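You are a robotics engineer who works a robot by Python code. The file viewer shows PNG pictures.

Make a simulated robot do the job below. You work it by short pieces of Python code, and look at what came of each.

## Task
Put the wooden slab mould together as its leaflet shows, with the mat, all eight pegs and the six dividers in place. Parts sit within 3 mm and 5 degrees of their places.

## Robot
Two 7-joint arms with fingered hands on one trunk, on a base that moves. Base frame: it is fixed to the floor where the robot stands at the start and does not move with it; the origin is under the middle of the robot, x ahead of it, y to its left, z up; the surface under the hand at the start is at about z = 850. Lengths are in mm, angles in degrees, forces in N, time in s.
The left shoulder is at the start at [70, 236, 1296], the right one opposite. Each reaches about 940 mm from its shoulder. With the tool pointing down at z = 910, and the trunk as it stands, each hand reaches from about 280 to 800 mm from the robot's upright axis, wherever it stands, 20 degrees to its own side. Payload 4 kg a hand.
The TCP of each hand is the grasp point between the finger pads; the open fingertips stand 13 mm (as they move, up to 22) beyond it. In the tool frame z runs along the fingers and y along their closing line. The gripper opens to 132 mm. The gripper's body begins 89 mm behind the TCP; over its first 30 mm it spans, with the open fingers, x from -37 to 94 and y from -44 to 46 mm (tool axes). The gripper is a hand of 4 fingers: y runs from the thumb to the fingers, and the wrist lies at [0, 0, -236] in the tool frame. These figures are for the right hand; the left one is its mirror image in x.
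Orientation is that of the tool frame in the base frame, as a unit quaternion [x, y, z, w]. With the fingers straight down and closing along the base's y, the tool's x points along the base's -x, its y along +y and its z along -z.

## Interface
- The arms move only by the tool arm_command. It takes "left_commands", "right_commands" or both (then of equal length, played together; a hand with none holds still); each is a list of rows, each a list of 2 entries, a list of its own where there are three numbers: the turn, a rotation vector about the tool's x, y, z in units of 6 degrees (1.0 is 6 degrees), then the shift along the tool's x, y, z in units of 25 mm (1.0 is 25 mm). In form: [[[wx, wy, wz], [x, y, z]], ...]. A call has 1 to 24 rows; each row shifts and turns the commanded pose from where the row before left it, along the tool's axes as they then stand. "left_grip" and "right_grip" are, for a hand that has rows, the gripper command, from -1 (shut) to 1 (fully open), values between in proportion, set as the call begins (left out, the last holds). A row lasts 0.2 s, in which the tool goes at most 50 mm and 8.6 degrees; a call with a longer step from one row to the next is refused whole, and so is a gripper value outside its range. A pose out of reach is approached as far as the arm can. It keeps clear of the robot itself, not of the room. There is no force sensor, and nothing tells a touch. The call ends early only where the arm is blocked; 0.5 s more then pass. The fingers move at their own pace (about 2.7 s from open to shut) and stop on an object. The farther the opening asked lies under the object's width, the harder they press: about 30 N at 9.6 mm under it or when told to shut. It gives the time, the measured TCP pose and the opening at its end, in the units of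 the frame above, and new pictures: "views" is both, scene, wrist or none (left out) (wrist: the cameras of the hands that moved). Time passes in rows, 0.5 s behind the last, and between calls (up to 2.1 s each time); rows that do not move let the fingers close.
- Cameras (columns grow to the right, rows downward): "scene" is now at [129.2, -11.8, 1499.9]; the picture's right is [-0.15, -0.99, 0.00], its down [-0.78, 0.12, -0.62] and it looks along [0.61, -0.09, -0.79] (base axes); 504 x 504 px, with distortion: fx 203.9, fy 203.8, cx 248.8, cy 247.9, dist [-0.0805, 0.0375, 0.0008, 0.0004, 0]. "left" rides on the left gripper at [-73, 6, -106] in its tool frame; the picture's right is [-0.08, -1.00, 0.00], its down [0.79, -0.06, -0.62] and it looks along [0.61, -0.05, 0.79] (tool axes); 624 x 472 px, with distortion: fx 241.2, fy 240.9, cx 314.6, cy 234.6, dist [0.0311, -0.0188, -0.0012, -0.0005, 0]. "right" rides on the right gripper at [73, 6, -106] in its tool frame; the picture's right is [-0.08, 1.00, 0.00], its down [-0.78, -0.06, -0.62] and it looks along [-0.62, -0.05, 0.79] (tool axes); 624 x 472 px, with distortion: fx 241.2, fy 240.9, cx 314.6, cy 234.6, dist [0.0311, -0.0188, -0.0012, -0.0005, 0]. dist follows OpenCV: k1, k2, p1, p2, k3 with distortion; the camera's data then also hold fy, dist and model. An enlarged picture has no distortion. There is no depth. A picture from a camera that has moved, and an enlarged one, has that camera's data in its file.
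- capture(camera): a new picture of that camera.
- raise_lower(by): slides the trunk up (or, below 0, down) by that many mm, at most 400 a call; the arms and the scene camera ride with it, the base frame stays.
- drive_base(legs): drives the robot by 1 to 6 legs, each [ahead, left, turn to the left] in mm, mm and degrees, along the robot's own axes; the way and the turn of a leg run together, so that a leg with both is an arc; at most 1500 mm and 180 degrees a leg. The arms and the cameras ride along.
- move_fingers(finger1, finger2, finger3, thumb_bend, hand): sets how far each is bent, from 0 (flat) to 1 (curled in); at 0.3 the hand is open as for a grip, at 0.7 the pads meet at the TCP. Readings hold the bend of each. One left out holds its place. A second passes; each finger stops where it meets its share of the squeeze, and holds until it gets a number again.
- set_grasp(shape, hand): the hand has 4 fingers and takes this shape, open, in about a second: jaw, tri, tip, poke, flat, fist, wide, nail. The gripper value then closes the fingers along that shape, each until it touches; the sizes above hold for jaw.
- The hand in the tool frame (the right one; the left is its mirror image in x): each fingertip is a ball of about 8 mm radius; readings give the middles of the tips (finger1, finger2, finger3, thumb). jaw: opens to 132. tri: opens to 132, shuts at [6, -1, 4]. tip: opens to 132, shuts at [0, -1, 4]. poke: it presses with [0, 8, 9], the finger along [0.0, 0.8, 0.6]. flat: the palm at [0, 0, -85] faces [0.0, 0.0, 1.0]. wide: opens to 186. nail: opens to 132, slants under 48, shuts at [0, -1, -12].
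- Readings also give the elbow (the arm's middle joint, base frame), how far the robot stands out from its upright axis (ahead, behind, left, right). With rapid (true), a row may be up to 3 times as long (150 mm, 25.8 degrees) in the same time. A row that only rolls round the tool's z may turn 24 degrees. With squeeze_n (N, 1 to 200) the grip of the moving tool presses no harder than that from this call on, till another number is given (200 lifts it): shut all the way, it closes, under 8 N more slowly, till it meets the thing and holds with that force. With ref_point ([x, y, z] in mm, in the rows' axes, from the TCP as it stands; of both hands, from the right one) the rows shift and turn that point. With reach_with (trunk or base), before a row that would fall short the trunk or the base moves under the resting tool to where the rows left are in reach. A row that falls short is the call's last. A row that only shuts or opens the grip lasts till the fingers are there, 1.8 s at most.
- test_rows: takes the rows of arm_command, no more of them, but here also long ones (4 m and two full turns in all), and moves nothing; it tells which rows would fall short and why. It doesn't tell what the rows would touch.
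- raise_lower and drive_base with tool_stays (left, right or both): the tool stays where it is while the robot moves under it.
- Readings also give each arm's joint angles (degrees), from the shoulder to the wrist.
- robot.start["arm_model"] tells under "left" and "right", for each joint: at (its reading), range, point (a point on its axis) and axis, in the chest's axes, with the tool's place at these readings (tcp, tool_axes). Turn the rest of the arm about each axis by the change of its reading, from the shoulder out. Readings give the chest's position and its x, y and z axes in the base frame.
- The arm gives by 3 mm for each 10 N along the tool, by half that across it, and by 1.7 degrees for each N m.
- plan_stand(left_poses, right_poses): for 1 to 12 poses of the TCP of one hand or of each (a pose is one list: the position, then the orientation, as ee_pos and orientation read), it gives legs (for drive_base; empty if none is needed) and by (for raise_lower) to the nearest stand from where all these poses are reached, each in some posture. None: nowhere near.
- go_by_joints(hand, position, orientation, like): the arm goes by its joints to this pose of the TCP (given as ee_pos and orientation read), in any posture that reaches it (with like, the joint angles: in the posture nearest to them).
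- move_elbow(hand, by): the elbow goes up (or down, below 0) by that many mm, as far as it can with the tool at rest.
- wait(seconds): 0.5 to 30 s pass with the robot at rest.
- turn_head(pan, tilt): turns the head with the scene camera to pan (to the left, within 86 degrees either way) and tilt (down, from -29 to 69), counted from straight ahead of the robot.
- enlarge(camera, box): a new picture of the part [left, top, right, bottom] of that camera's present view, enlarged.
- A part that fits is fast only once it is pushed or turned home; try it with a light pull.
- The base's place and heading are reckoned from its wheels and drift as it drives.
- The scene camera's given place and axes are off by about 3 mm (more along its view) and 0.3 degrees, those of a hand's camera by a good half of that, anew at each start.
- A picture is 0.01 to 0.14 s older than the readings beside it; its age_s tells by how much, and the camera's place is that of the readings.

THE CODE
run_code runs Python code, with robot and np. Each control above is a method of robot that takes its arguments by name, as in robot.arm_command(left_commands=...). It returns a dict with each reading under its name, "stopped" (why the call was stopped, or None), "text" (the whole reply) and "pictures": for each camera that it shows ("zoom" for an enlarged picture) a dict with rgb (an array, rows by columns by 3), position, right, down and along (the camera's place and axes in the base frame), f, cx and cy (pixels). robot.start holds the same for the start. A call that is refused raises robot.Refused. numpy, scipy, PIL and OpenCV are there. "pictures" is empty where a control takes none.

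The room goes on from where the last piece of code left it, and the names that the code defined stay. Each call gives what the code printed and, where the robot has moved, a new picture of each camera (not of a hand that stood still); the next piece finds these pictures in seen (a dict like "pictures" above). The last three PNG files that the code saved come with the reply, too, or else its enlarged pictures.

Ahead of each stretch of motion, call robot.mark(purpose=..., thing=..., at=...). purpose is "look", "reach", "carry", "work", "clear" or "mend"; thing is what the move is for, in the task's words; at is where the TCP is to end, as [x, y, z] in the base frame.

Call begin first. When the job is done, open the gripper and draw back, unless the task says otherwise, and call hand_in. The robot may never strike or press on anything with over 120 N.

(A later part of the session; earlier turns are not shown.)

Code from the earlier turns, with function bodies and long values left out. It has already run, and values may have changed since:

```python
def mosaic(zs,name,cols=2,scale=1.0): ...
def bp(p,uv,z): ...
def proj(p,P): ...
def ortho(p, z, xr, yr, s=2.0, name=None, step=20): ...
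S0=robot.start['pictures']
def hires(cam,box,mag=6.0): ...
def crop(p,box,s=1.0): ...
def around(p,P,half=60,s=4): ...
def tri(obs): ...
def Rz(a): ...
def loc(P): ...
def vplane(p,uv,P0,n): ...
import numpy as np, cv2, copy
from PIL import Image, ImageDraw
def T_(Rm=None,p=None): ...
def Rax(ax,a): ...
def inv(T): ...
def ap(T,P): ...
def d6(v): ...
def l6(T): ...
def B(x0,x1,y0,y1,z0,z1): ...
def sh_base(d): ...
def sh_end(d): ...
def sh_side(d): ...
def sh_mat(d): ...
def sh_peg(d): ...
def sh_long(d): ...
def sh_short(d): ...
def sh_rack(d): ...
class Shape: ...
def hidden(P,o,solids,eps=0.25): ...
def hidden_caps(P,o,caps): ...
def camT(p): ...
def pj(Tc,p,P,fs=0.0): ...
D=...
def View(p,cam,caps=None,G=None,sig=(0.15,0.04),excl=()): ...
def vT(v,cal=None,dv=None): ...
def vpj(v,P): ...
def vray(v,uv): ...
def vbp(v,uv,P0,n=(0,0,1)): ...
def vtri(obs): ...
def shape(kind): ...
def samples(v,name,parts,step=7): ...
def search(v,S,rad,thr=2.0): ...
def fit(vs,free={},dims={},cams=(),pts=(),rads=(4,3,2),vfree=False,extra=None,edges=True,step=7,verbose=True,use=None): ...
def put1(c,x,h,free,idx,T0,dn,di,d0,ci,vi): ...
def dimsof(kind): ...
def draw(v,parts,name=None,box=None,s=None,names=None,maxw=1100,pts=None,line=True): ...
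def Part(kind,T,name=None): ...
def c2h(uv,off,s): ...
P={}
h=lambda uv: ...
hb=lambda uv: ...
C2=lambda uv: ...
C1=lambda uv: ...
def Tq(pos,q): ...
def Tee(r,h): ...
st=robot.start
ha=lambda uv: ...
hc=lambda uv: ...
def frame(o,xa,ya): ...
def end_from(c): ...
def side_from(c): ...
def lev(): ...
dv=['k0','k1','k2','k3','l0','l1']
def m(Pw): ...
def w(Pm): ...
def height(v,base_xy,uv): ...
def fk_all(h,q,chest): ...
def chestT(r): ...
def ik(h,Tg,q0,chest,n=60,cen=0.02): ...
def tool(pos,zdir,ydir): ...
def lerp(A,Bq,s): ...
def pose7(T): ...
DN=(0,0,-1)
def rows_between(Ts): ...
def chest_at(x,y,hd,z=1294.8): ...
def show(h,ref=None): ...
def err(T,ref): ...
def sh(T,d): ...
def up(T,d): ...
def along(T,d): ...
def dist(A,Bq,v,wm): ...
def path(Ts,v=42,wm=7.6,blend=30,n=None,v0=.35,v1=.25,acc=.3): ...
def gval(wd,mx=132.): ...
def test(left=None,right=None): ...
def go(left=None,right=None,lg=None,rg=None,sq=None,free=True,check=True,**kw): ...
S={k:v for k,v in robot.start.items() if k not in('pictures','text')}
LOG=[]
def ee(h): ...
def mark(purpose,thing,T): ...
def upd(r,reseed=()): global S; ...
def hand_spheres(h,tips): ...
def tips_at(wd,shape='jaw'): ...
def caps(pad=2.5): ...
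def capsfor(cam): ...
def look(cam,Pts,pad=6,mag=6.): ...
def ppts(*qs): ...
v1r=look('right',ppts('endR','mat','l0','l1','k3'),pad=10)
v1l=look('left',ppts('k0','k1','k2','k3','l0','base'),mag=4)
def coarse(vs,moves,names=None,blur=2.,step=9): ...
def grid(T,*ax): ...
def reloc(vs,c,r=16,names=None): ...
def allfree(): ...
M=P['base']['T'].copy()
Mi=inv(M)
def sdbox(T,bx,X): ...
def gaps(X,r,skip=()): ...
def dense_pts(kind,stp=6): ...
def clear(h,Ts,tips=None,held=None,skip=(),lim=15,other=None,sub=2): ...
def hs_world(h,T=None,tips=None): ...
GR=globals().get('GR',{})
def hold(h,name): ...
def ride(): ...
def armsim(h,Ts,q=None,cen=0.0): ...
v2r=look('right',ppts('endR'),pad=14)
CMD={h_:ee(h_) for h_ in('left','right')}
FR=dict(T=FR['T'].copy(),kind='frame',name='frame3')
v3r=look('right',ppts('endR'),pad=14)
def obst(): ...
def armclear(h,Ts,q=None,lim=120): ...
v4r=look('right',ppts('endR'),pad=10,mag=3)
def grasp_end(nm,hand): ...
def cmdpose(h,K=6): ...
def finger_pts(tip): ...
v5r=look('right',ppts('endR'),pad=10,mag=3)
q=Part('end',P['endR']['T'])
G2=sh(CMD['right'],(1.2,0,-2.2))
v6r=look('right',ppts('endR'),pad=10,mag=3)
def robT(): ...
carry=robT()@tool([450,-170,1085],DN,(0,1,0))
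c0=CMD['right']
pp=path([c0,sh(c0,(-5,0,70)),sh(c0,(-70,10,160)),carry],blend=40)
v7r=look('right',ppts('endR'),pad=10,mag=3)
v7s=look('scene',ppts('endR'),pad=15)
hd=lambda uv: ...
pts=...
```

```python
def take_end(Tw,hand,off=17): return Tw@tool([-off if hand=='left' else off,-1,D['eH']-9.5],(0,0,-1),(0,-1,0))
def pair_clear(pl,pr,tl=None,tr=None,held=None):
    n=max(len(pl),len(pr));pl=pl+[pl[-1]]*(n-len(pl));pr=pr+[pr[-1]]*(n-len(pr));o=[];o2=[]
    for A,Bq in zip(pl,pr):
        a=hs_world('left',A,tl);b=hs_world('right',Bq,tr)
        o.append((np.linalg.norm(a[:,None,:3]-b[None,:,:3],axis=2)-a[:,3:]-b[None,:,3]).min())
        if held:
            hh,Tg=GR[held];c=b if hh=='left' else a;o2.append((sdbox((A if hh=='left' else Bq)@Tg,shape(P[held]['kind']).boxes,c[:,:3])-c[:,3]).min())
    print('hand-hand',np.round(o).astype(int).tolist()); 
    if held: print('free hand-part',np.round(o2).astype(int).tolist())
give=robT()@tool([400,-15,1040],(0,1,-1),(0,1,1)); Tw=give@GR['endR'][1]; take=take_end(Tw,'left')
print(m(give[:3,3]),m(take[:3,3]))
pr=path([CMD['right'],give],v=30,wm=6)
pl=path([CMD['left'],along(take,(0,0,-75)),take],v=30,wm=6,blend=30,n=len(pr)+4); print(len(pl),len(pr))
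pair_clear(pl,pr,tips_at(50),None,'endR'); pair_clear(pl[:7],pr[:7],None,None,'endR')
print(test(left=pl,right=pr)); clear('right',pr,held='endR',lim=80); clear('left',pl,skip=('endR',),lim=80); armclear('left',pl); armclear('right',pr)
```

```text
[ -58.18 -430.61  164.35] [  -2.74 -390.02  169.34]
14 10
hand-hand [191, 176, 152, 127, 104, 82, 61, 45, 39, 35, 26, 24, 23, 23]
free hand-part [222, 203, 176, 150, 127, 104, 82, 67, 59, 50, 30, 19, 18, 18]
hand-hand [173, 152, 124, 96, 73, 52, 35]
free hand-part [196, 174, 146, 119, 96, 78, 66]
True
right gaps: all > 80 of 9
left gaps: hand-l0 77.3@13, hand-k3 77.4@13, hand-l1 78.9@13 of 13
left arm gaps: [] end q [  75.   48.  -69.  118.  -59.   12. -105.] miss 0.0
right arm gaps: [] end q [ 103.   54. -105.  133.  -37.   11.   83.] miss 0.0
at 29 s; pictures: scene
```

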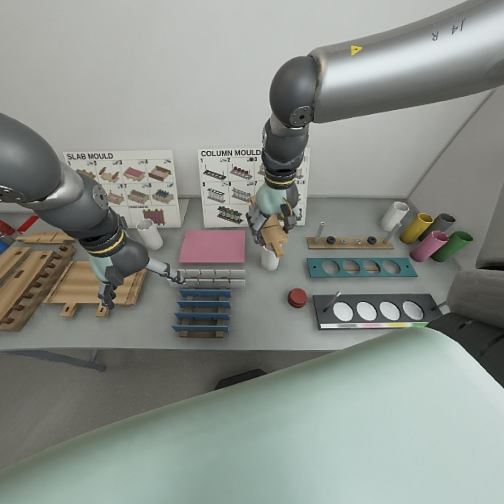

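```python
mark('reach','end wall',take)
go(left=pl,right=pr,lg=gval(50),free=False); ride(); print(S['left_fingertips'],S['right_fingertips'])
def seeheld(nm,cams,sig=(3,3,3,3,3,3),rads=(10,6,3,2),mags=None,cal=(),name='a.png',pre=True):
    vs_=[(v,{nm:P[nm]}) for v in (look(c,ppts(nm),pad=12,mag=6 if c=='scene' else 2.5) for c in cams) if v]
    if pre:
        a=np.arange(-6,6.1,1.5); P[nm]['T']=coarse(vs_,grid(P[nm]['T'],a,a,a,0,0,0),blur=2.5,step=14)@P[nm]['T']
    fit(vs_,[(P[nm],list(sig))],rads=rads,vfree=True,cams=cal)
    mosaic([draw(v,q,maxw=600) for v,q in vs_],name,cols=len(vs_))
    return vs_
vs8=seeheld('endR',('left','right','scene'))
for h_ in ('left','right'): print(h_,'tips in wall frame',ap(inv(P['endR']['T'])@ee(h_),S[h_+'_fingertips']).round(1).tolist())
print([v['dv'].round(2) for v,_ in vs8])
```

```text
left M-pos [  -4.5 -389.3  169.8] w 50.1 q [99, 50, -100, 120, -39, 16, -100] elbow [-273.   16.  420.] | off (M axes) [-1.73  0.74  0.49  0.2  -0.08 -0.12]
right M-pos [ -61.4 -430.7  162.7] w 52.5 q [107, 54, -110, 134, -34, 10, 84] elbow [ -38. -933.  443.] | off (M axes) [-3.25 -0.11 -1.7   0.24 -0.07 -0.11]
[[-22.7, 32.8, 5.0], [-0.4, 33.5, 4.4], [23.2, 32.8, 4.9], [-0.3, -35.2, 4.2]] [[22.7, 34.0, 3.8], [0.3, 33.9, 4.7], [-24.0, 33.9, 4.8], [-0.2, -35.4, 2.9]]
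edges 764 median |r| 0.73 px
  endR moved [-2.79 -0.78  0.08 -0.46  0.11 -0.08] sd [0.16 0.15 0.15 0.09 0.04 0.04]
left tips in wall frame [[-44.6, -36.9, 47.0], [-22.3, -37.5, 47.7], [1.3, -36.8, 47.2], [-22.3, 31.1, 48.5]]
right tips in wall frame [[66.8, 1.4, 64.1], [44.4, 1.4, 63.9], [20.1, 2.3, 63.7], [44.4, 2.3, -5.4]]
[array([-0.66, -0.08, -0.01,  0.01, -0.12, -0.04]), array([ 0.1 ,  0.61, -0.45, -0.17,  0.01,  0.01]), array([ 0.02,  0.2 , -0.08, -0.11, -0.  , -0.03])]
at 33 s; pictures: scene, right, left, a.png
```

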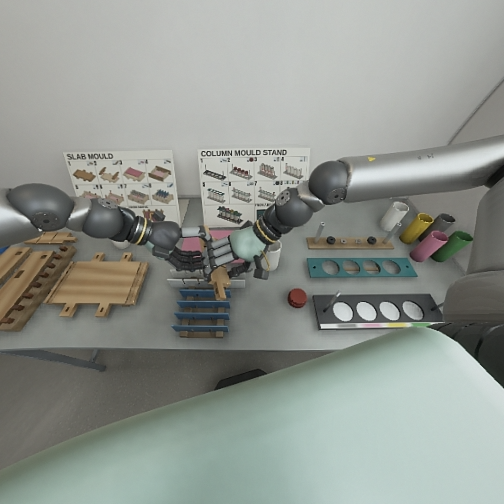

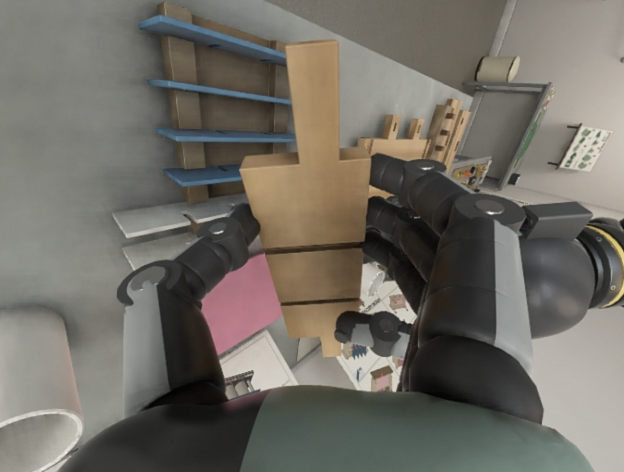

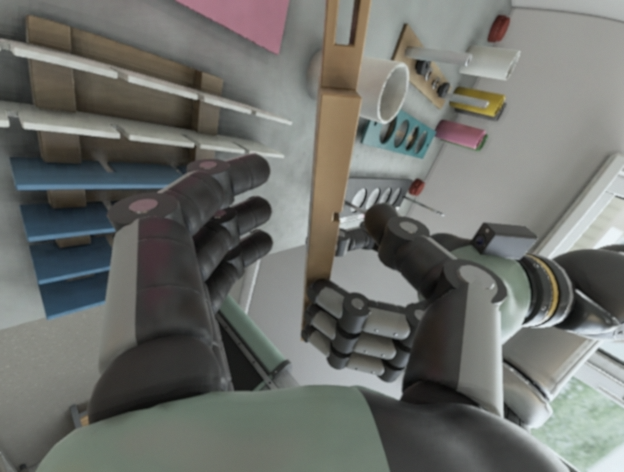

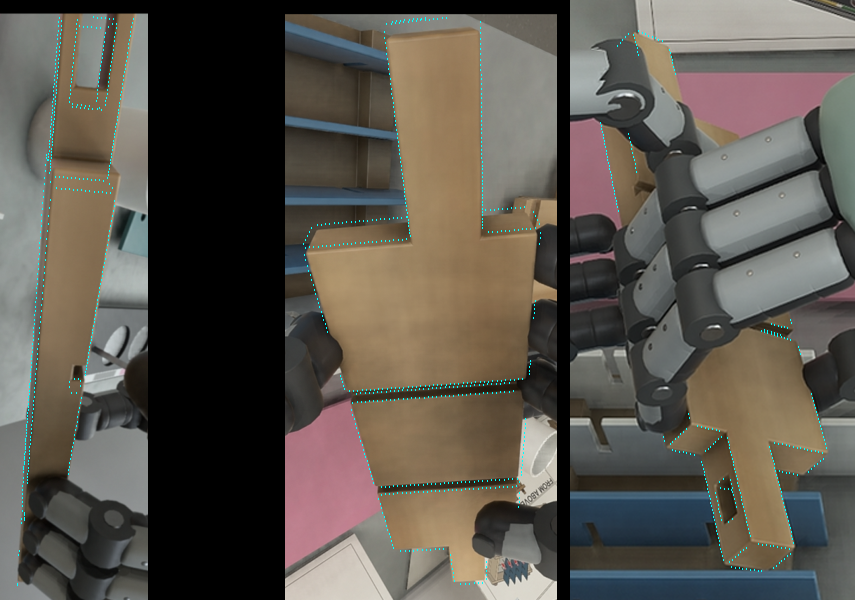

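```python
def solo(v,nm,T0=None,rng=6,sig=(3,3,3,2,2,2),rads=(8,5,3,2),others=None,stp=1.5):
    q=Part(P[nm]['kind'],P[nm]['T'] if T0 is None else T0,nm); pr_={nm:q}; pr_.update(others or {}); v['dv'][:]=0
    if rng:
        a=np.arange(-rng,rng+.01,stp); q['T']=coarse([(v,pr_)],grid(q['T'],a,a,a,0,0,0),[nm],blur=2.,step=12)@q['T']
    fit([(v,pr_)],[(q,list(sig))],rads=rads,use=[nm]); return q
Tn=ee('right')@GR['endR'][1]; qs=[]
for v,_ in vs8:
    q=solo(v,'endR',Tn,0 if v['cam']=='right' else 6); qs.append(q); print(v['cam'],l6(inv(Tn)@q['T']))
mosaic([draw(v,{'e':q},maxw=700) for (v,_),q in zip(vs8,qs)],'a.png',cols=3)
print('left tips',ap(inv(qs[0]['T'])@ee('left'),S['left_fingertips']).round(1).tolist())
```

```text
edges 339 median |r| 0.27 px
  endR moved [-0.58  0.58 -4.18  0.1   0.39 -0.06] sd [0.13 0.07 0.44 0.09 0.17 0.03]
left [-0.58  5.08 -1.18  0.1   0.39 -0.06]
edges 381 median |r| 0.44 px
  endR moved [ 1.2   0.43 -1.99  0.15 -0.14 -0.13] sd [0.05 0.09 0.03 0.15 0.03 0.05]
right [ 1.2   0.43 -1.99  0.15 -0.14 -0.13]
edges 125 median |r| 0.15 px
  endR moved [ 0.11  0.55  0.79 -0.06  0.03 -0.08] sd [0.65 0.58 0.59 0.23 0.12 0.12]
scene [ 0.11  2.05 -3.71 -0.06  0.03 -0.08]
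left tips [[-41.0, -37.8, 46.9], [-18.7, -38.4, 47.7], [4.9, -37.7, 47.4], [-18.7, 30.3, 47.8]]
at 33 s; pictures: a.png
```

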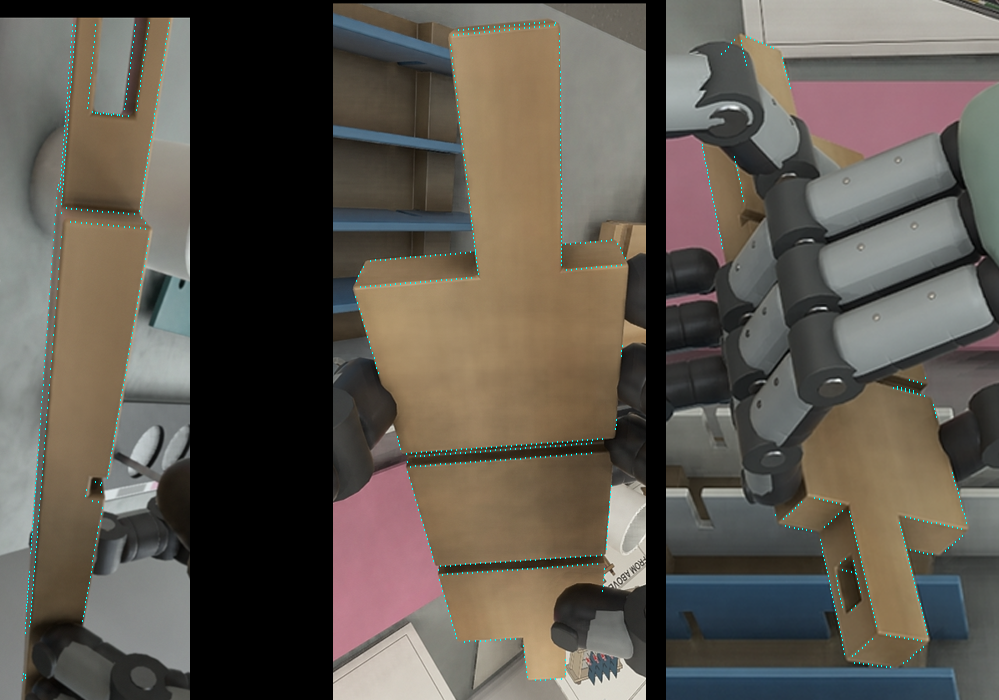

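```python
P['endR']['T']=qs[0]['T'].copy()
T1=along(CMD['left'],(0,-3.6,2.5))
go(left=[lerp(CMD['left'],T1,.6)]+[T1]*7,lg=-1.0,free=False); print(S['left_fingertips'],S['right_fingertips'])
vl=look('left',ppts('endR'),pad=12,mag=2.5); q=solo(vl,'endR',rng=4.5); P['endR']['T']=q['T']
print('left tips',ap(inv(q['T'])@ee('left'),S['left_fingertips']).round(1).tolist())
draw(vl,{'e':q},'a.png',maxw=600);
```

```text
left M-pos [  -3.1 -393.   169.9] w 11.1 q [99, 49, -100, 120, -39, 16, -99] elbow [-268.   15.  418.] | off (M axes) [-1.63  1.13 -0.28  0.2  -0.08 -0.12]
[[-23.5, 12.8, 4.6], [0.4, 13.3, 5.3], [22.9, 13.2, 4.4], [0.2, -13.6, 2.4]] [[22.7, 34.0, 3.8], [0.3, 33.9, 4.7], [-24.0, 33.9, 4.8], [-0.2, -35.4, 2.9]]
edges 326 median |r| 0.37 px
  endR moved [-1.01 -0.43  0.86 -0.61  0.77  0.27] sd [0.11 0.07 0.24 0.08 0.13 0.03]
left tips [[-43.2, -13.3, 44.5], [-19.3, -13.9, 44.3], [3.2, -13.9, 45.6], [-19.5, 13.0, 47.4]]
a.png box 201 -18 scale 0.744
at 35 s; pictures: scene, left, a.png
```

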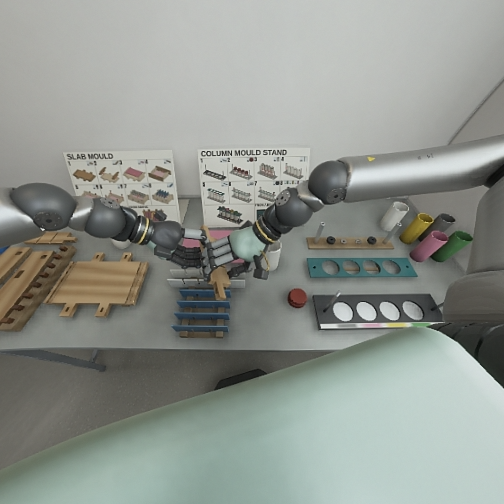

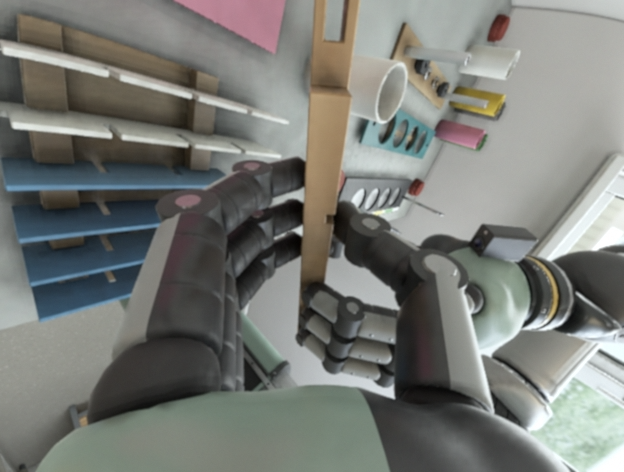

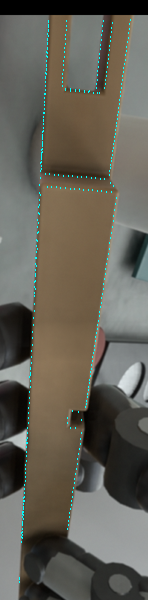

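```python
hold('left','endR')
cr=CMD['right']; cl=CMD['left']
parkR=robT()@tool([410,-230,1090],DN,(0,1,0)); upL=robT()@tool([440,110,1075],DN,(0,1,0))
pr=[cr]*2+path([cr,along(cr,(0,0,-60)),parkR],v=36); pl=[cl]*6+path([cl,upL],v=30,wm=6)
pair_clear(pl,pr,None,tips_at(85),'endR'); clear('left',pl,held='endR',lim=80); clear('right',pr,skip=('endR',),lim=80); armclear('right',pr)
mark('clear','end wall',parkR)
go(left=pl,right=pr,rg=gval(85),free=False); ride()
vl=look('left',ppts('endR'),pad=14,mag=2.5); q=solo(vl,'endR',rng=4.5,sig=(3,3,3,5,3,3),rads=(12,8,5,3,2)); P['endR']['T']=q['T']; hold('left','endR')
print('left tips',ap(inv(q['T'])@ee('left'),S['left_fingertips']).round(1).tolist(),GR['endR'][1].round(3))
draw(vl,{'e':q},'a.png',maxw=600);
```

```text
hand-hand [22, 22, 23, 24, 35, 50, 70, 96, 127, 155, 177, 192, 199, 207, 213, 218, 220]
free hand-part [11, 11, 12, 27, 52, 66, 84, 107, 137, 171, 198, 218, 232, 245, 255, 261, 264]
left gaps: all > 80 of 16
right gaps: all > 80 of 11
right arm gaps: [] end q [ 138.   48. -119.  129.  -77.   29.   76.] miss 0.0
left M-pos [ -53.1 -298.4  200.9] w 10.9 q [128, 28, -112, 119, -71, 28, -91] elbow [-232.  -84.  576.] | off (M axes) [-0.59  1.03  1.7   0.22  0.05  0.14]
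right M-pos [   4.8 -635.5  213.8] w 81.5 q [141, 47, -123, 130, -74, 29, 78] elbow [ -91. -919.  574.] | off (M axes) [-3.27 -0.15 -0.8   0.25 -0.06 -0.09]
edges 311 median |r| 0.33 px
  endR moved [-0.35  1.92 -0.9   1.75 -0.19  0.  ] sd [0.1  0.13 0.14 0.14 0.08 0.03]
left tips [[-41.2, -15.4, 43.0], [-17.3, -16.0, 42.7], [5.2, -15.9, 44.0], [-17.6, 10.6, 44.4]] [[ 1.   -0.    0.02 16.94]
 [-0.   -1.    0.02 -3.64]
 [ 0.02 -0.02 -1.   47.96]
 [ 0.    0.    0.    1.  ]]
a.png box 217 -18 scale 0.667
at 41 s; pictures: scene, right, left, a.png
```

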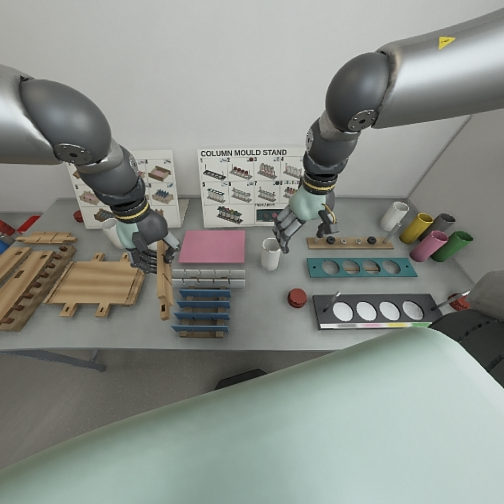

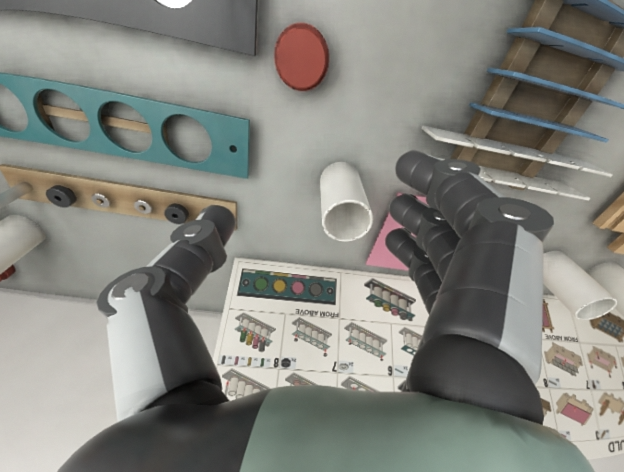

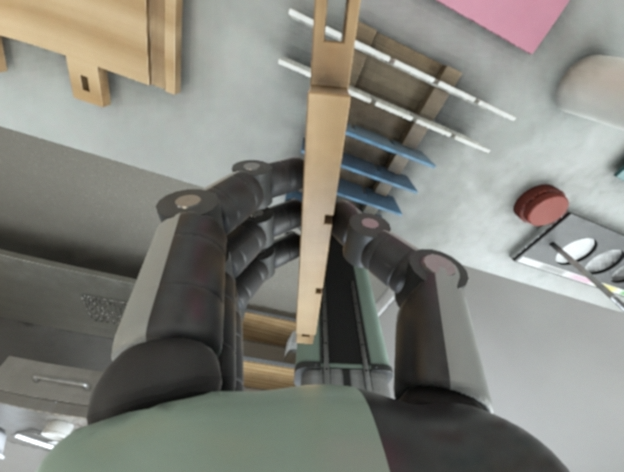

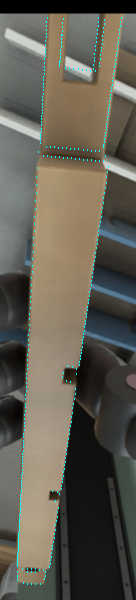

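```python
def leg_to(x,y,hd):
    d=inv(robT())@M@T_(Rz(hd),[x,y,0]); a=np.arctan2(d[1,0],d[0,0])
    V=np.eye(2) if abs(a)<1e-6 else np.array([[np.sin(a),-(1-np.cos(a))],[1-np.cos(a),np.sin(a)]])/a
    u=np.linalg.solve(V,d[:2,3]); return [round(float(u[0]),1),round(float(u[1]),1),round(float(np.degrees(a)),1)]
def drive(leg):
    global FR
    rel={h_:inv(ee(h_))@CMD[h_] for h_ in CMD}
    r=upd(robot.drive_base(legs=[leg])); FR=dict(T=FR['T'].copy(),kind='frame',name='frame'); return r
lg_=leg_to(-485,0,0); print(lg_)
mark('carry','end wall',w([20,128,45]))
r=drive(lg_); r=upd(robot.turn_head(pan=0,tilt=54)); print(r['robot x, y, heading'],l6(Mi@robT()))
ride()
v9s=look('scene',ppts('endL','side2','mat','k0','base'))
stat={k:q for k,q in P.items() if k!='endR'}
reloc([(v9s,stat)],w([0,0,0]),16,names=['base','mat','endL','side1','side2','rack']+dv)
fit([(v9s,stat)],[(FR,[3,3,.5,.03,.03,.3])],rads=(5,3,2))
ride(); draw(v9s,P,'a.png',maxw=1700); print(l6(Mi@robT()))
```

```text
[32.7, 523.6, -15.3]
[162.3, -3.2, -10.6] [-489.24    0.34 -876.24   -0.06   -0.02   -0.22]
frame [-3.36 -1.51 -1.16 -0.06 -0.01  0.47]
edges 2559 median |r| 0.26 px
  frame moved [-0.28  0.19  0.83  0.04 -0.01  0.04] sd [0.24 0.13 0.19 0.01 0.02 0.01]
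a.png box 7 24 scale 0.936
[-488.06   -4.78 -875.39   -0.02   -0.02   -0.09]
at 45 s; pictures: scene, right, left, a.png
```

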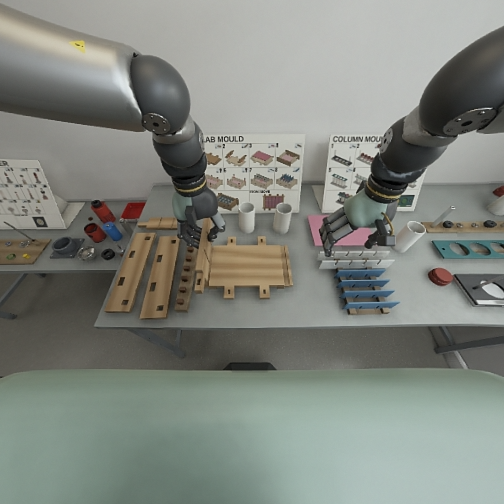

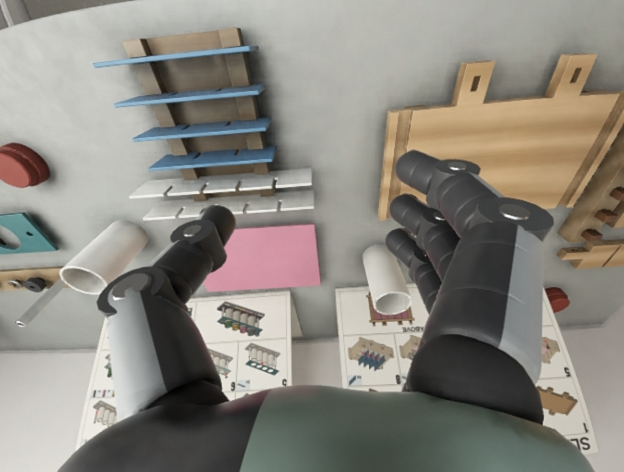

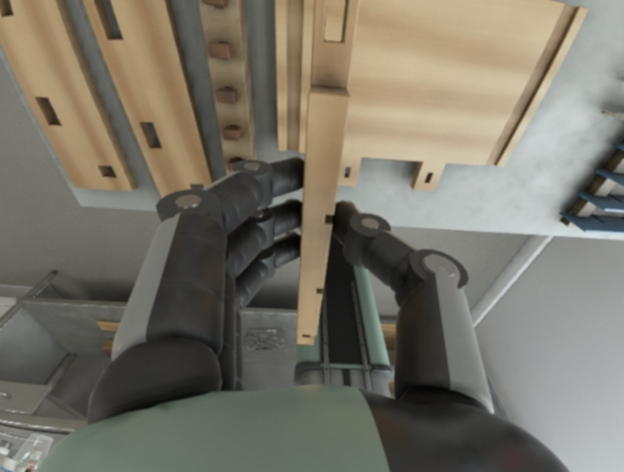

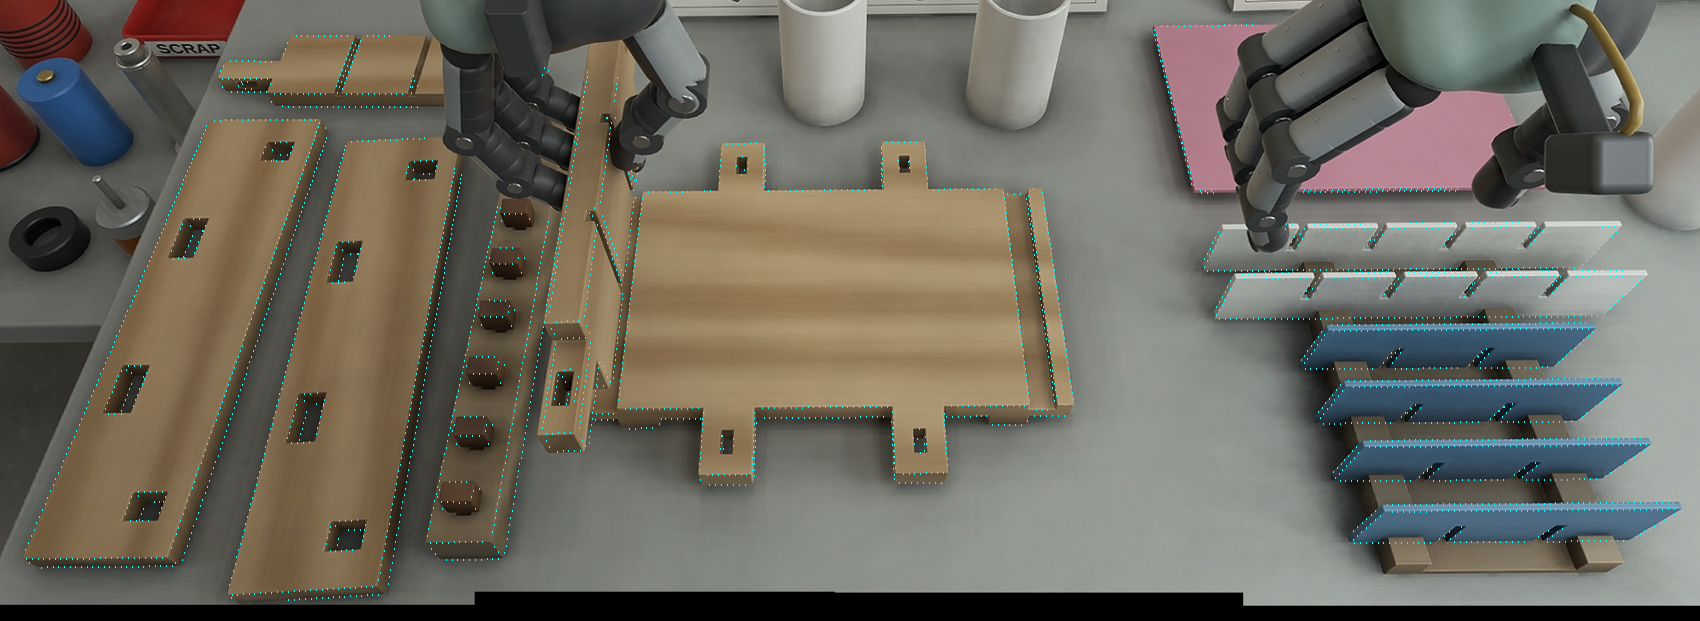

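```python
v9l=look('left',ppts('side2','side1','base','endR','rack'),mag=3); v9r=look('right',ppts('base','k0','k3','l1','mat'),mag=4)
for v in (v9l,v9r):
    v['sig']=(3,.5); v['dv'][:]=0
    fit([(v,stat if v is v9r else {**stat,'endR':dict(P['endR'],skip=True)})],[],rads=(12,8,5,3,2),vfree=True)
    print(v['cam'],v['dv'].round(2),'in M axes',err(vT(v),vT(v,dv=np.zeros(6))).round(2))
draw(v9l,P,'a.png',maxw=1500); draw(v9r,P,'b.png',maxw=1300);
```

```text
edges 2003 median |r| 0.31 px
left [ 0.09 -0.95 -0.21 -0.   -0.02 -0.14] in M axes [ 0.88 -0.02 -0.42  0.1   0.01  0.1 ]
edges 3190 median |r| 0.28 px
right [-0.28  1.22 -0.22  0.06  0.02  0.05] in M axes [ 0.79 -0.35  0.93  0.05  0.05 -0.03]
a.png box -18 -18 scale 0.799
b.png box 6 39 scale 0.595
at 45 s; pictures: a.png, b.png
```

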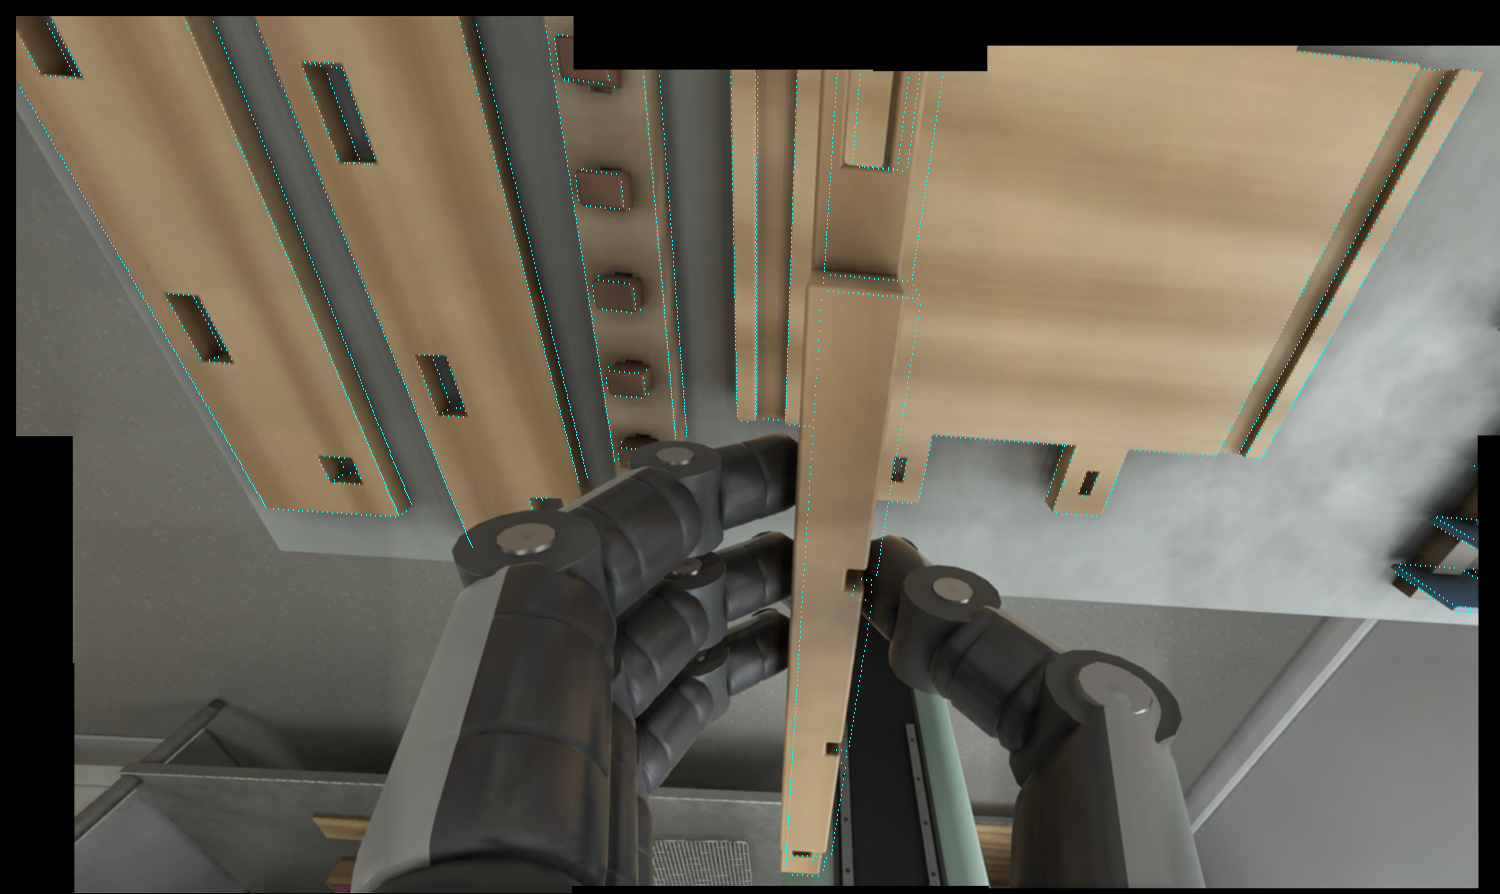

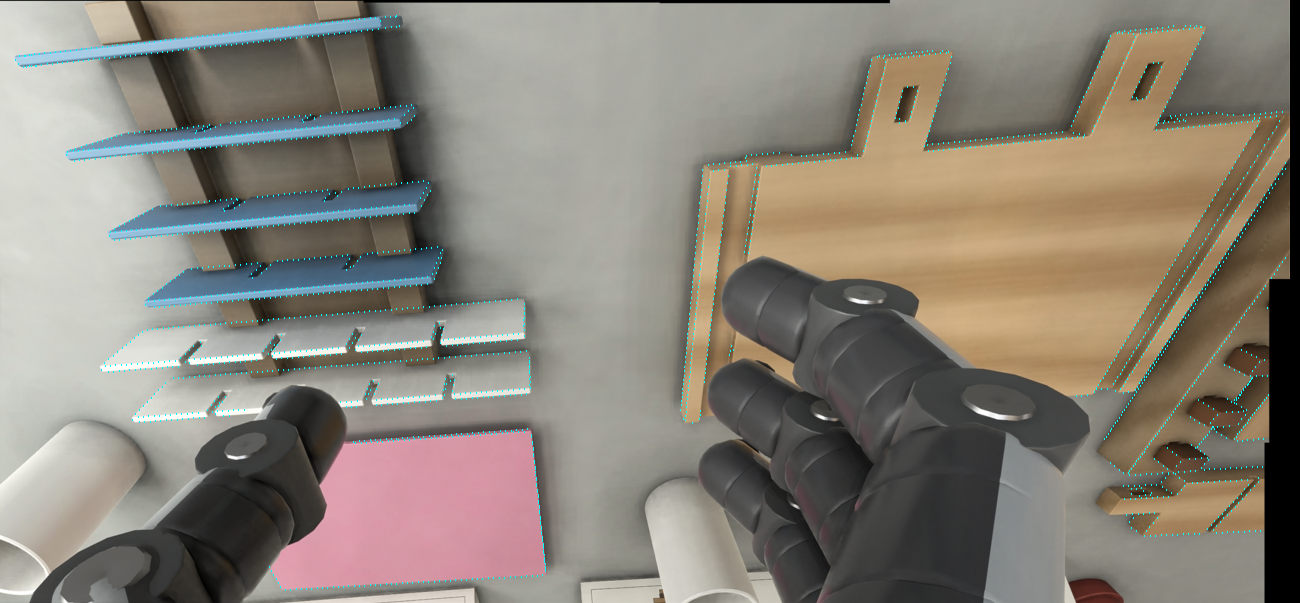

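```python
r=robot.capture(camera='left'); print({k:v for k,v in r.items() if k not in('pictures',)})
print({k:v for k,v in r['pictures']['left'].items() if k!='rgb'})
print(S['t'],S['left_ee_pos'],S['left_orientation'],S['right_ee_pos'])
for c in ('left','right'):
    print(c,'start',l6(inv(Tee(st,c))@camT(S0[c])))
    print(c,'now  ',l6(inv(Tee(S,c))@camT(robot.capture(camera=c)['pictures'][c])))
Image.new('RGB',(8,8)).save('n.png')
```

```text
{'stopped': None, 'text': 'taken', 'taken': ''}
{'position': array([ 691.2,   12.6, 1180.8]), 'right': array([-0.11, -0.99, -0.  ]), 'down': array([-0.78,  0.08,  0.62]), 'along': array([-0.61,  0.07, -0.79]), 'f': 241.2, 'cx': 314.6, 'cy': 234.6, 'fy': 240.9, 'dist': array([ 0.03, -0.02, -0.  , -0.  ,  0.  ]), 'model': 'radial', 'age_s': 0.02}
45.4 [617.8, 19.9, 1075.5] [0.093, 0.996, 0.001, 0.002] [522.2, -307.1, 1089.4]
left start [ -72.49    2.65 -105.85  -28.93   31.16  -90.59]
left now   [ -73.88    6.66 -105.    -29.17   31.34  -90.48]
right start [  73.92    4.95 -107.05  -29.05  -31.27   90.57]
right now   [  73.11    5.55 -105.36  -28.96  -31.28   90.51]
at 45 s; pictures: n.png
```

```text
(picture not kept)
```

```python
print('v4->v5',((v5r['T'][:3,3]-v4r['T'][:3,3])@v4r['fr']['T'][:3,:3].T)@M[:3,:3],'commanded',np.array([299.05,-932.21,-12.17])-[300.5,-930.4,31.])
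print('v5->v6',((v6r['T'][:3,3]-v5r['T'][:3,3])@v4r['fr']['T'][:3,:3].T)@M[:3,:3],'commanded [1.2 0 -2.2]')
for L in LOG[-14:]: print(L['t'],L['left_ee_pos'],L['right_ee_pos'],L['robot x, y, heading'])
def find(t): return [L for L in LOG if abs(L['t']-t)<.6][-1]
obsR=[(v1r,4),(v2r,13),(v3r,16),(v4r,22),(v5r,24),(v6r,25),(v7r,29),(vs8[1][0],33),(v9r,45.4)]
for v,t in obsR:
    try: print(t,l6(inv(Tee(find(t),'right'))@v['T']))
    except Exception as e: print(t,e)
for v,t in [(v1l,4),(vs8[0][0],33),(vl,41),(v9l,45.4)]:
    try: print(t,l6(inv(Tee(find(t),'left'))@v['T']))
    except Exception as e: print(t,e)
```

```text
v4->v5 [ -4.17  -3.86 -41.4 ] commanded [ -1.45  -1.81 -43.17]
v5->v6 [ 0.38  2.92 -0.3 ] commanded [1.2 0 -2.2]
11.3 [473.9, -482.1, 1105.3] [529.2, -1112.8, 1082.7] [86.4, -629.2, -0.1]
12.9 [473.9, -482.4, 1105.4] [529.2, -1113.2, 1082.6] [86.4, -629.2, -0.1]
14.1 [473.9, -481.6, 1149.9] [532.1, -1112.6, 1127.0] [86.4, -629.2, -0.1]
15.9 [474.6, -343.6, 1149.5] [588.4, -967.6, 1128.9] [109.0, -524.7, 4.9]
17.4 [473.7, -345.3, 1071.1] [587.5, -970.2, 1048.2] [109.0, -525.1, 4.9]
22.5 [473.9, -345.0, 1070.7] [771.6, -1062.0, 906.0] [109.0, -525.1, 4.9]
23.8 [473.5, -344.8, 1070.8] [767.7, -1065.0, 864.4] [109.0, -525.1, 4.9]
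25.3 [472.3, -345.0, 1070.5] [768.2, -1063.4, 865.1] [109.0, -525.1, 4.9]
29.2 [472.8, -344.8, 1070.4] [570.0, -654.4, 1083.9] [109.0, -525.1, 4.9]
33.3 [569.1, -474.9, 1045.5] [505.6, -505.4, 1038.3] [109.0, -525.1, 4.9]
35.4 [569.8, -478.8, 1045.6] [505.1, -504.2, 1038.7] [109.0, -525.1, 4.9]
40.7 [537.6, -376.8, 1076.7] [533.9, -718.8, 1089.2] [109.0, -525.1, 4.9]
44.2 [618.0, 21.1, 1074.7] [522.1, -305.9, 1089.2] [162.3, -3.2, -10.5]
45.4 [617.8, 19.9, 1075.5] [522.2, -307.1, 1089.4] [162.3, -3.2, -10.6]
4 [  72.02    4.91 -105.8   -28.76  -31.19   90.6 ]
13 [  71.19    5.84 -106.12  -28.93  -31.18   90.59]
16 [  74.21    5.87 -104.54  -29.    -31.35   90.62]
22 [  74.27    5.61 -105.64  -28.99  -31.31   90.6 ]
24 [  74.33    5.22 -106.    -28.85  -31.32   90.48]
25 [  73.11    5.4  -104.96  -28.84  -31.41   90.53]
29 [  72.3     7.8  -105.29  -29.01  -31.34   90.63]
33 [  73.3     5.81 -105.68  -29.01  -31.26   90.56]
45.4 [  73.11    5.55 -105.36  -28.96  -31.28   90.51]
4 [ -74.17    5.9  -104.25  -28.92   31.2   -90.68]
33 [ -74.62    6.24 -104.83  -29.05   31.34  -90.56]
41 [ -72.19    4.9  -105.87  -28.83   31.23  -90.63]
45.4 [ -73.88    6.66 -105.    -29.17   31.34  -90.48]
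at 45 s; pictures: none, as the robot has not moved
```

```python
lib9=r'''
MOUNT={'right':d6(np.array([73.3,5.7,-105.5,-28.95,-31.27,90.58])),'left':d6(np.array([-73.3,5.7,-105.5,-28.95,31.27,-90.58]))}
def toolof(v): return v['fr']['T']@v['T']@d6(v['dv'])@inv(MOUNT[v['cam']])
def View2(v): 
    v['sig']=(.4,.06) if v['cam']=='scene' else (1.2,.15); return v
def setcaps(v,Ts):
    o=[]
    for h in ('left','right'):
        s=hand_spheres(h,S[h+'_fingertips']);T=toolof(v) if h==v['cam'] else Ts.get(h,ee(h));c=np.c_[ap(T,s[:,:3]),s[:,3]+2]
        if h==v['cam']: c=c[np.linalg.norm(c[:,:3]-vT(v)[:3,3],axis=1)>c[:,3]+8]
        o.append(c)
        q,p,a=fk_all(h,S[h+'_joint angles'],FR['T']@chestT(S))
        if h!=v['cam']:
          for A,Bq,r in ((p[2],p[3],65),(p[3],p[4],58),(p[4],p[5],52)): o.append(np.array([np.r_[A+(Bq-A)*u,r] for u in np.linspace(0,1,8)]))
    v['caps']=np.vstack(o)
TOOL={}
def survey(nm,refs,cams,sig=(2,2,2,1.5,1.5,1.5),rng=0,rads=(6,4,3,2),name='a.png',freeref=(),maxw=750,mag=2.5,box=None,showall=True):
    """held (or loose) part nm against the parts refs, in the given cameras"""
    h=GR[nm][0] if nm in GR else None;vs=[]
    for c in cams:
        v=look(c,ppts(*([nm] if nm else []),*refs) if box is None else box,pad=8,mag=6 if c=='scene' else mag)
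        if v is None: continue
        View2(v);setcaps(v,{});vs.append(v)
    others={k:q for k,q in P.items() if k!=nm}
    if h: ride()
    for v in vs:       # where each camera is against the standing parts
        if refs:
            pr_=dict(others); 
            if nm: pr_[nm]=dict(P[nm],skip=True)
            if h and v['cam']==h: pr_[nm]['T']=toolof(v)@GR[nm][1]
            fit([(v,pr_)],[],rads=(8,4) if v['cam']!='scene' else (4,),vfree=True,use=refs,verbose=False);setcaps(v,{})
    own=[v for v in vs if v['cam']==h]
    if own: P[nm]['T']=toolof(own[0])@GR[nm][1]
    if nm and rng:
        a=np.arange(-rng,rng+.01,1.);P[nm]['T']=coarse([(v,P) for v in vs],grid(P[nm]['T'],a,a,a,0,0,0),[nm],blur=1.5,step=14)@P[nm]['T']
    fit([(v,P) for v in vs],([(P[nm],list(sig))] if nm else [])+[(P[k],sg) for k,sg in freeref],rads=rads,vfree=True,use=([nm] if nm else [])+list(refs))
    print('  dv',[(v['cam'],v['dv'].round(2).tolist()) for v in vs])
    for v in vs:
        if v['cam']!='scene': TOOL[v['cam']]=toolof(v)
    if own: GR[nm]=(h,inv(TOOL[h])@P[nm]['T'])
    elif h: TOOL[h]=P[nm]['T']@inv(GR[nm][1])
    if name: mosaic([draw(v,P,maxw=maxw,names=([nm] if nm else [])+list(refs)) for v in vs],name,cols=len(vs))
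    return vs
def reseed(h):
    """count the commanded pose as being where the cameras saw the tool"""
    CMD[h]=TOOL[h].copy()
def aim(nm,Tp): return Tp@inv(GR[nm][1])
'''
open('lib9.py','w').write(lib9); exec(lib9)
v9l['dv'][:]=0
q=solo(v9l,'endR',toolof(v9l)@GR['endR'][1],rng=4,stp=1,rads=(6,4,3,2)); GR['endR']=('left',inv(toolof(v9l))@q['T']); print(GR['endR'][1].round(3))
draw(v9l,{'e':q},'a.png',maxw=800)
for v in (v9l,v9r): v['sig']=(1.2,.15); v['dv'][:]=0
fit([(v9l,stat),(v9r,stat)],[],rads=(6,3,2),vfree=True); TOOL['left']=toolof(v9l); TOOL['right']=toolof(v9r); reseed('left'); reseed('right'); ride()
def slot_end(side): return P['base']['T']@T_(Rz(180 if side>0 else 0),[0,side*(D['gi']+D['go'])/2,-D['gd']])
tgt=aim('endR',slot_end(1)); pp=path([CMD['left'],up(tgt,60),up(tgt,12)],v=36,v1=.15); print(len(pp)); clear('left',pp,held='endR',lim=40); armclear('left',pp)
```

```text
edges 361 median |r| 0.61 px
  endR moved [ 0.31  0.08 -0.3  -0.39 -0.36  0.17] sd [0.05 0.13 0.08 0.13 0.05 0.03]
[[ 1.   -0.01  0.01 18.23]
 [-0.01 -1.    0.01 -2.76]
 [ 0.01 -0.01 -1.   49.3 ]
 [ 0.    0.    0.    1.  ]]
a.png box 935 46 scale 0.760
edges 5196 median |r| 0.29 px
8
left gaps: part-base 6.0@7, part-table 32.5@7 of 7
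left arm gaps: [] end q [ 108.   27. -118.  105.  -68.   11. -104.] miss 0.0
at 45 s; pictures: a.png
```

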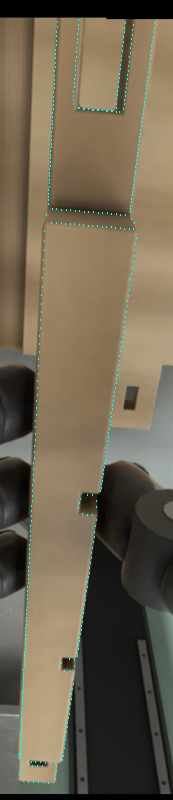

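```python
D.update(eT=14.1,emw=3.55)
mark('carry','end wall',tgt)
go(left=pp,free=False)
vs10=survey('endR',['base'],('left','scene'),rng=2)
fit([(v,P) for v in vs10],[(P['endR'],[1,1,1,1,1,1])],dims={k:.3 for k in dimsof('end')},rads=(3,2),vfree=True,use=['endR','base'])
GR['endR']=('left',inv(toolof(vs10[0]))@P['endR']['T']); TOOL['left']=toolof(vs10[0])
print('wall off its place',err(P['endR']['T'],slot_end(1)),'tool - cmd',err(TOOL['left'],CMD['left']))
```

```text
left M-pos [ 20.3 128.9  56. ] w 11.1 q [112, 25, -124, 106, -63, 13, -102] elbow [-100.  347.  494.] | off (M axes) [ 1.56 -0.88  1.01  0.01  0.14 -0.03]
edges 1527 median |r| 0.44 px
  endR moved [-0.3   0.27 -1.01  1.03 -0.41 -0.  ] sd [0.08 0.1  0.15 0.11 0.07 0.03]
  dv [('left', [-1.89, -1.45, 0.62, 0.0, -0.0, -0.11]), ('scene', [0.34, -0.05, 0.07, -0.01, -0.02, -0.02])]
edges 1526 median |r| 0.34 px
  endR moved [ 0.42  0.09 -0.36  0.08 -0.27  0.01] sd [0.13 0.1  0.24 0.11 0.1  0.03]
  eH 58.71(0.21) eW 78.74(0.09) esw 2.61(0.11) et0 26.95(0.27) es 27.04(0.12) esd 3.94(0.12) em1 107.38(0.21) emw 3.71(0.03) etx 119.69(0.16) et1 44.83(0.22) em0 92.90(0.10) eT 14.35(0.06)
wall off its place [-0.06 -1.02 12.88 -0.81  0.19  0.06] tool - cmd [ 0.31 -0.15  1.19  0.17  0.09  0.16]
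at 47 s; pictures: scene, left, a.png
```

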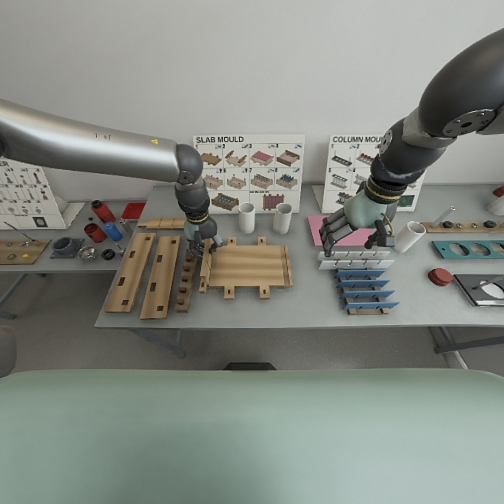

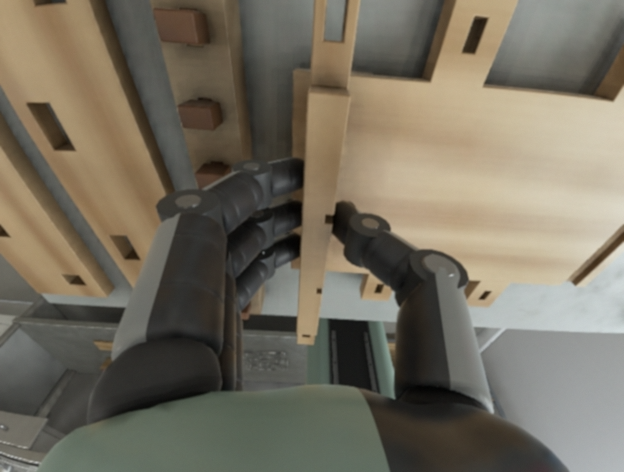

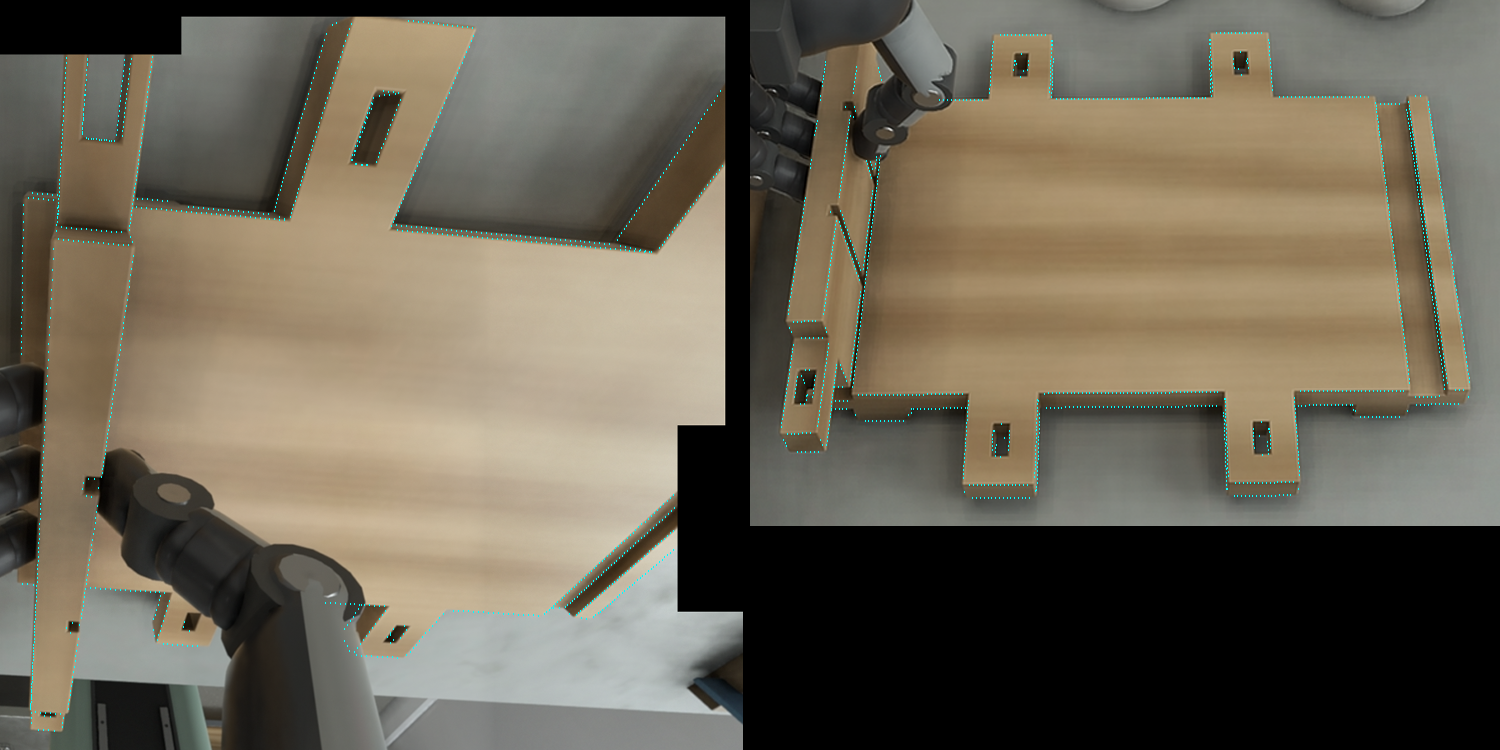

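```python
reseed('left'); tgt=aim('endR',slot_end(1))
pp=path([CMD['left'],up(tgt,8),up(tgt,-0.7)],v=4,blend=1,v0=.7,v1=.6); print(len(pp))
go(left=pp,free=False)
vs11=survey('endR',['base'],('left','scene'),freeref=[('base',[.5,.5,.01,.01,.01,.3])])
print('wall off its place',err(P['endR']['T'],slot_end(1)),'tool - cmd',err(TOOL['left'],CMD['left']))
```

```text
5
left M-pos [ 19.2 129.2  44.5] w 11.2 q [111, 24, -124, 105, -62, 12, -102] elbow [-96. 343. 486.] | off (M axes) [ 0.19 -0.74  1.79 -0.37 -0.06  0.11]
edges 1472 median |r| 0.33 px
  endR moved [ 0.01 -0.72  0.05 -0.67  0.19 -0.12] sd [0.37 0.4  0.13 0.14 0.06 0.06]
  base moved [-0.22 -0.02  0.   -0.   -0.   -0.04] sd [0.35 0.38 0.01 0.01 0.01 0.06]
  dv [('left', [-1.11, -1.12, 0.68, -0.14, -0.04, -0.03]), ('scene', [0.15, 0.03, 0.22, -0.01, 0.0, 0.03])]
wall off its place [ 0.35  0.25  0.52  0.36 -0.09  0.04] tool - cmd [ 0.2   0.    1.21 -0.32  0.1   0.08]
at 49 s; pictures: scene, left, a.png
```

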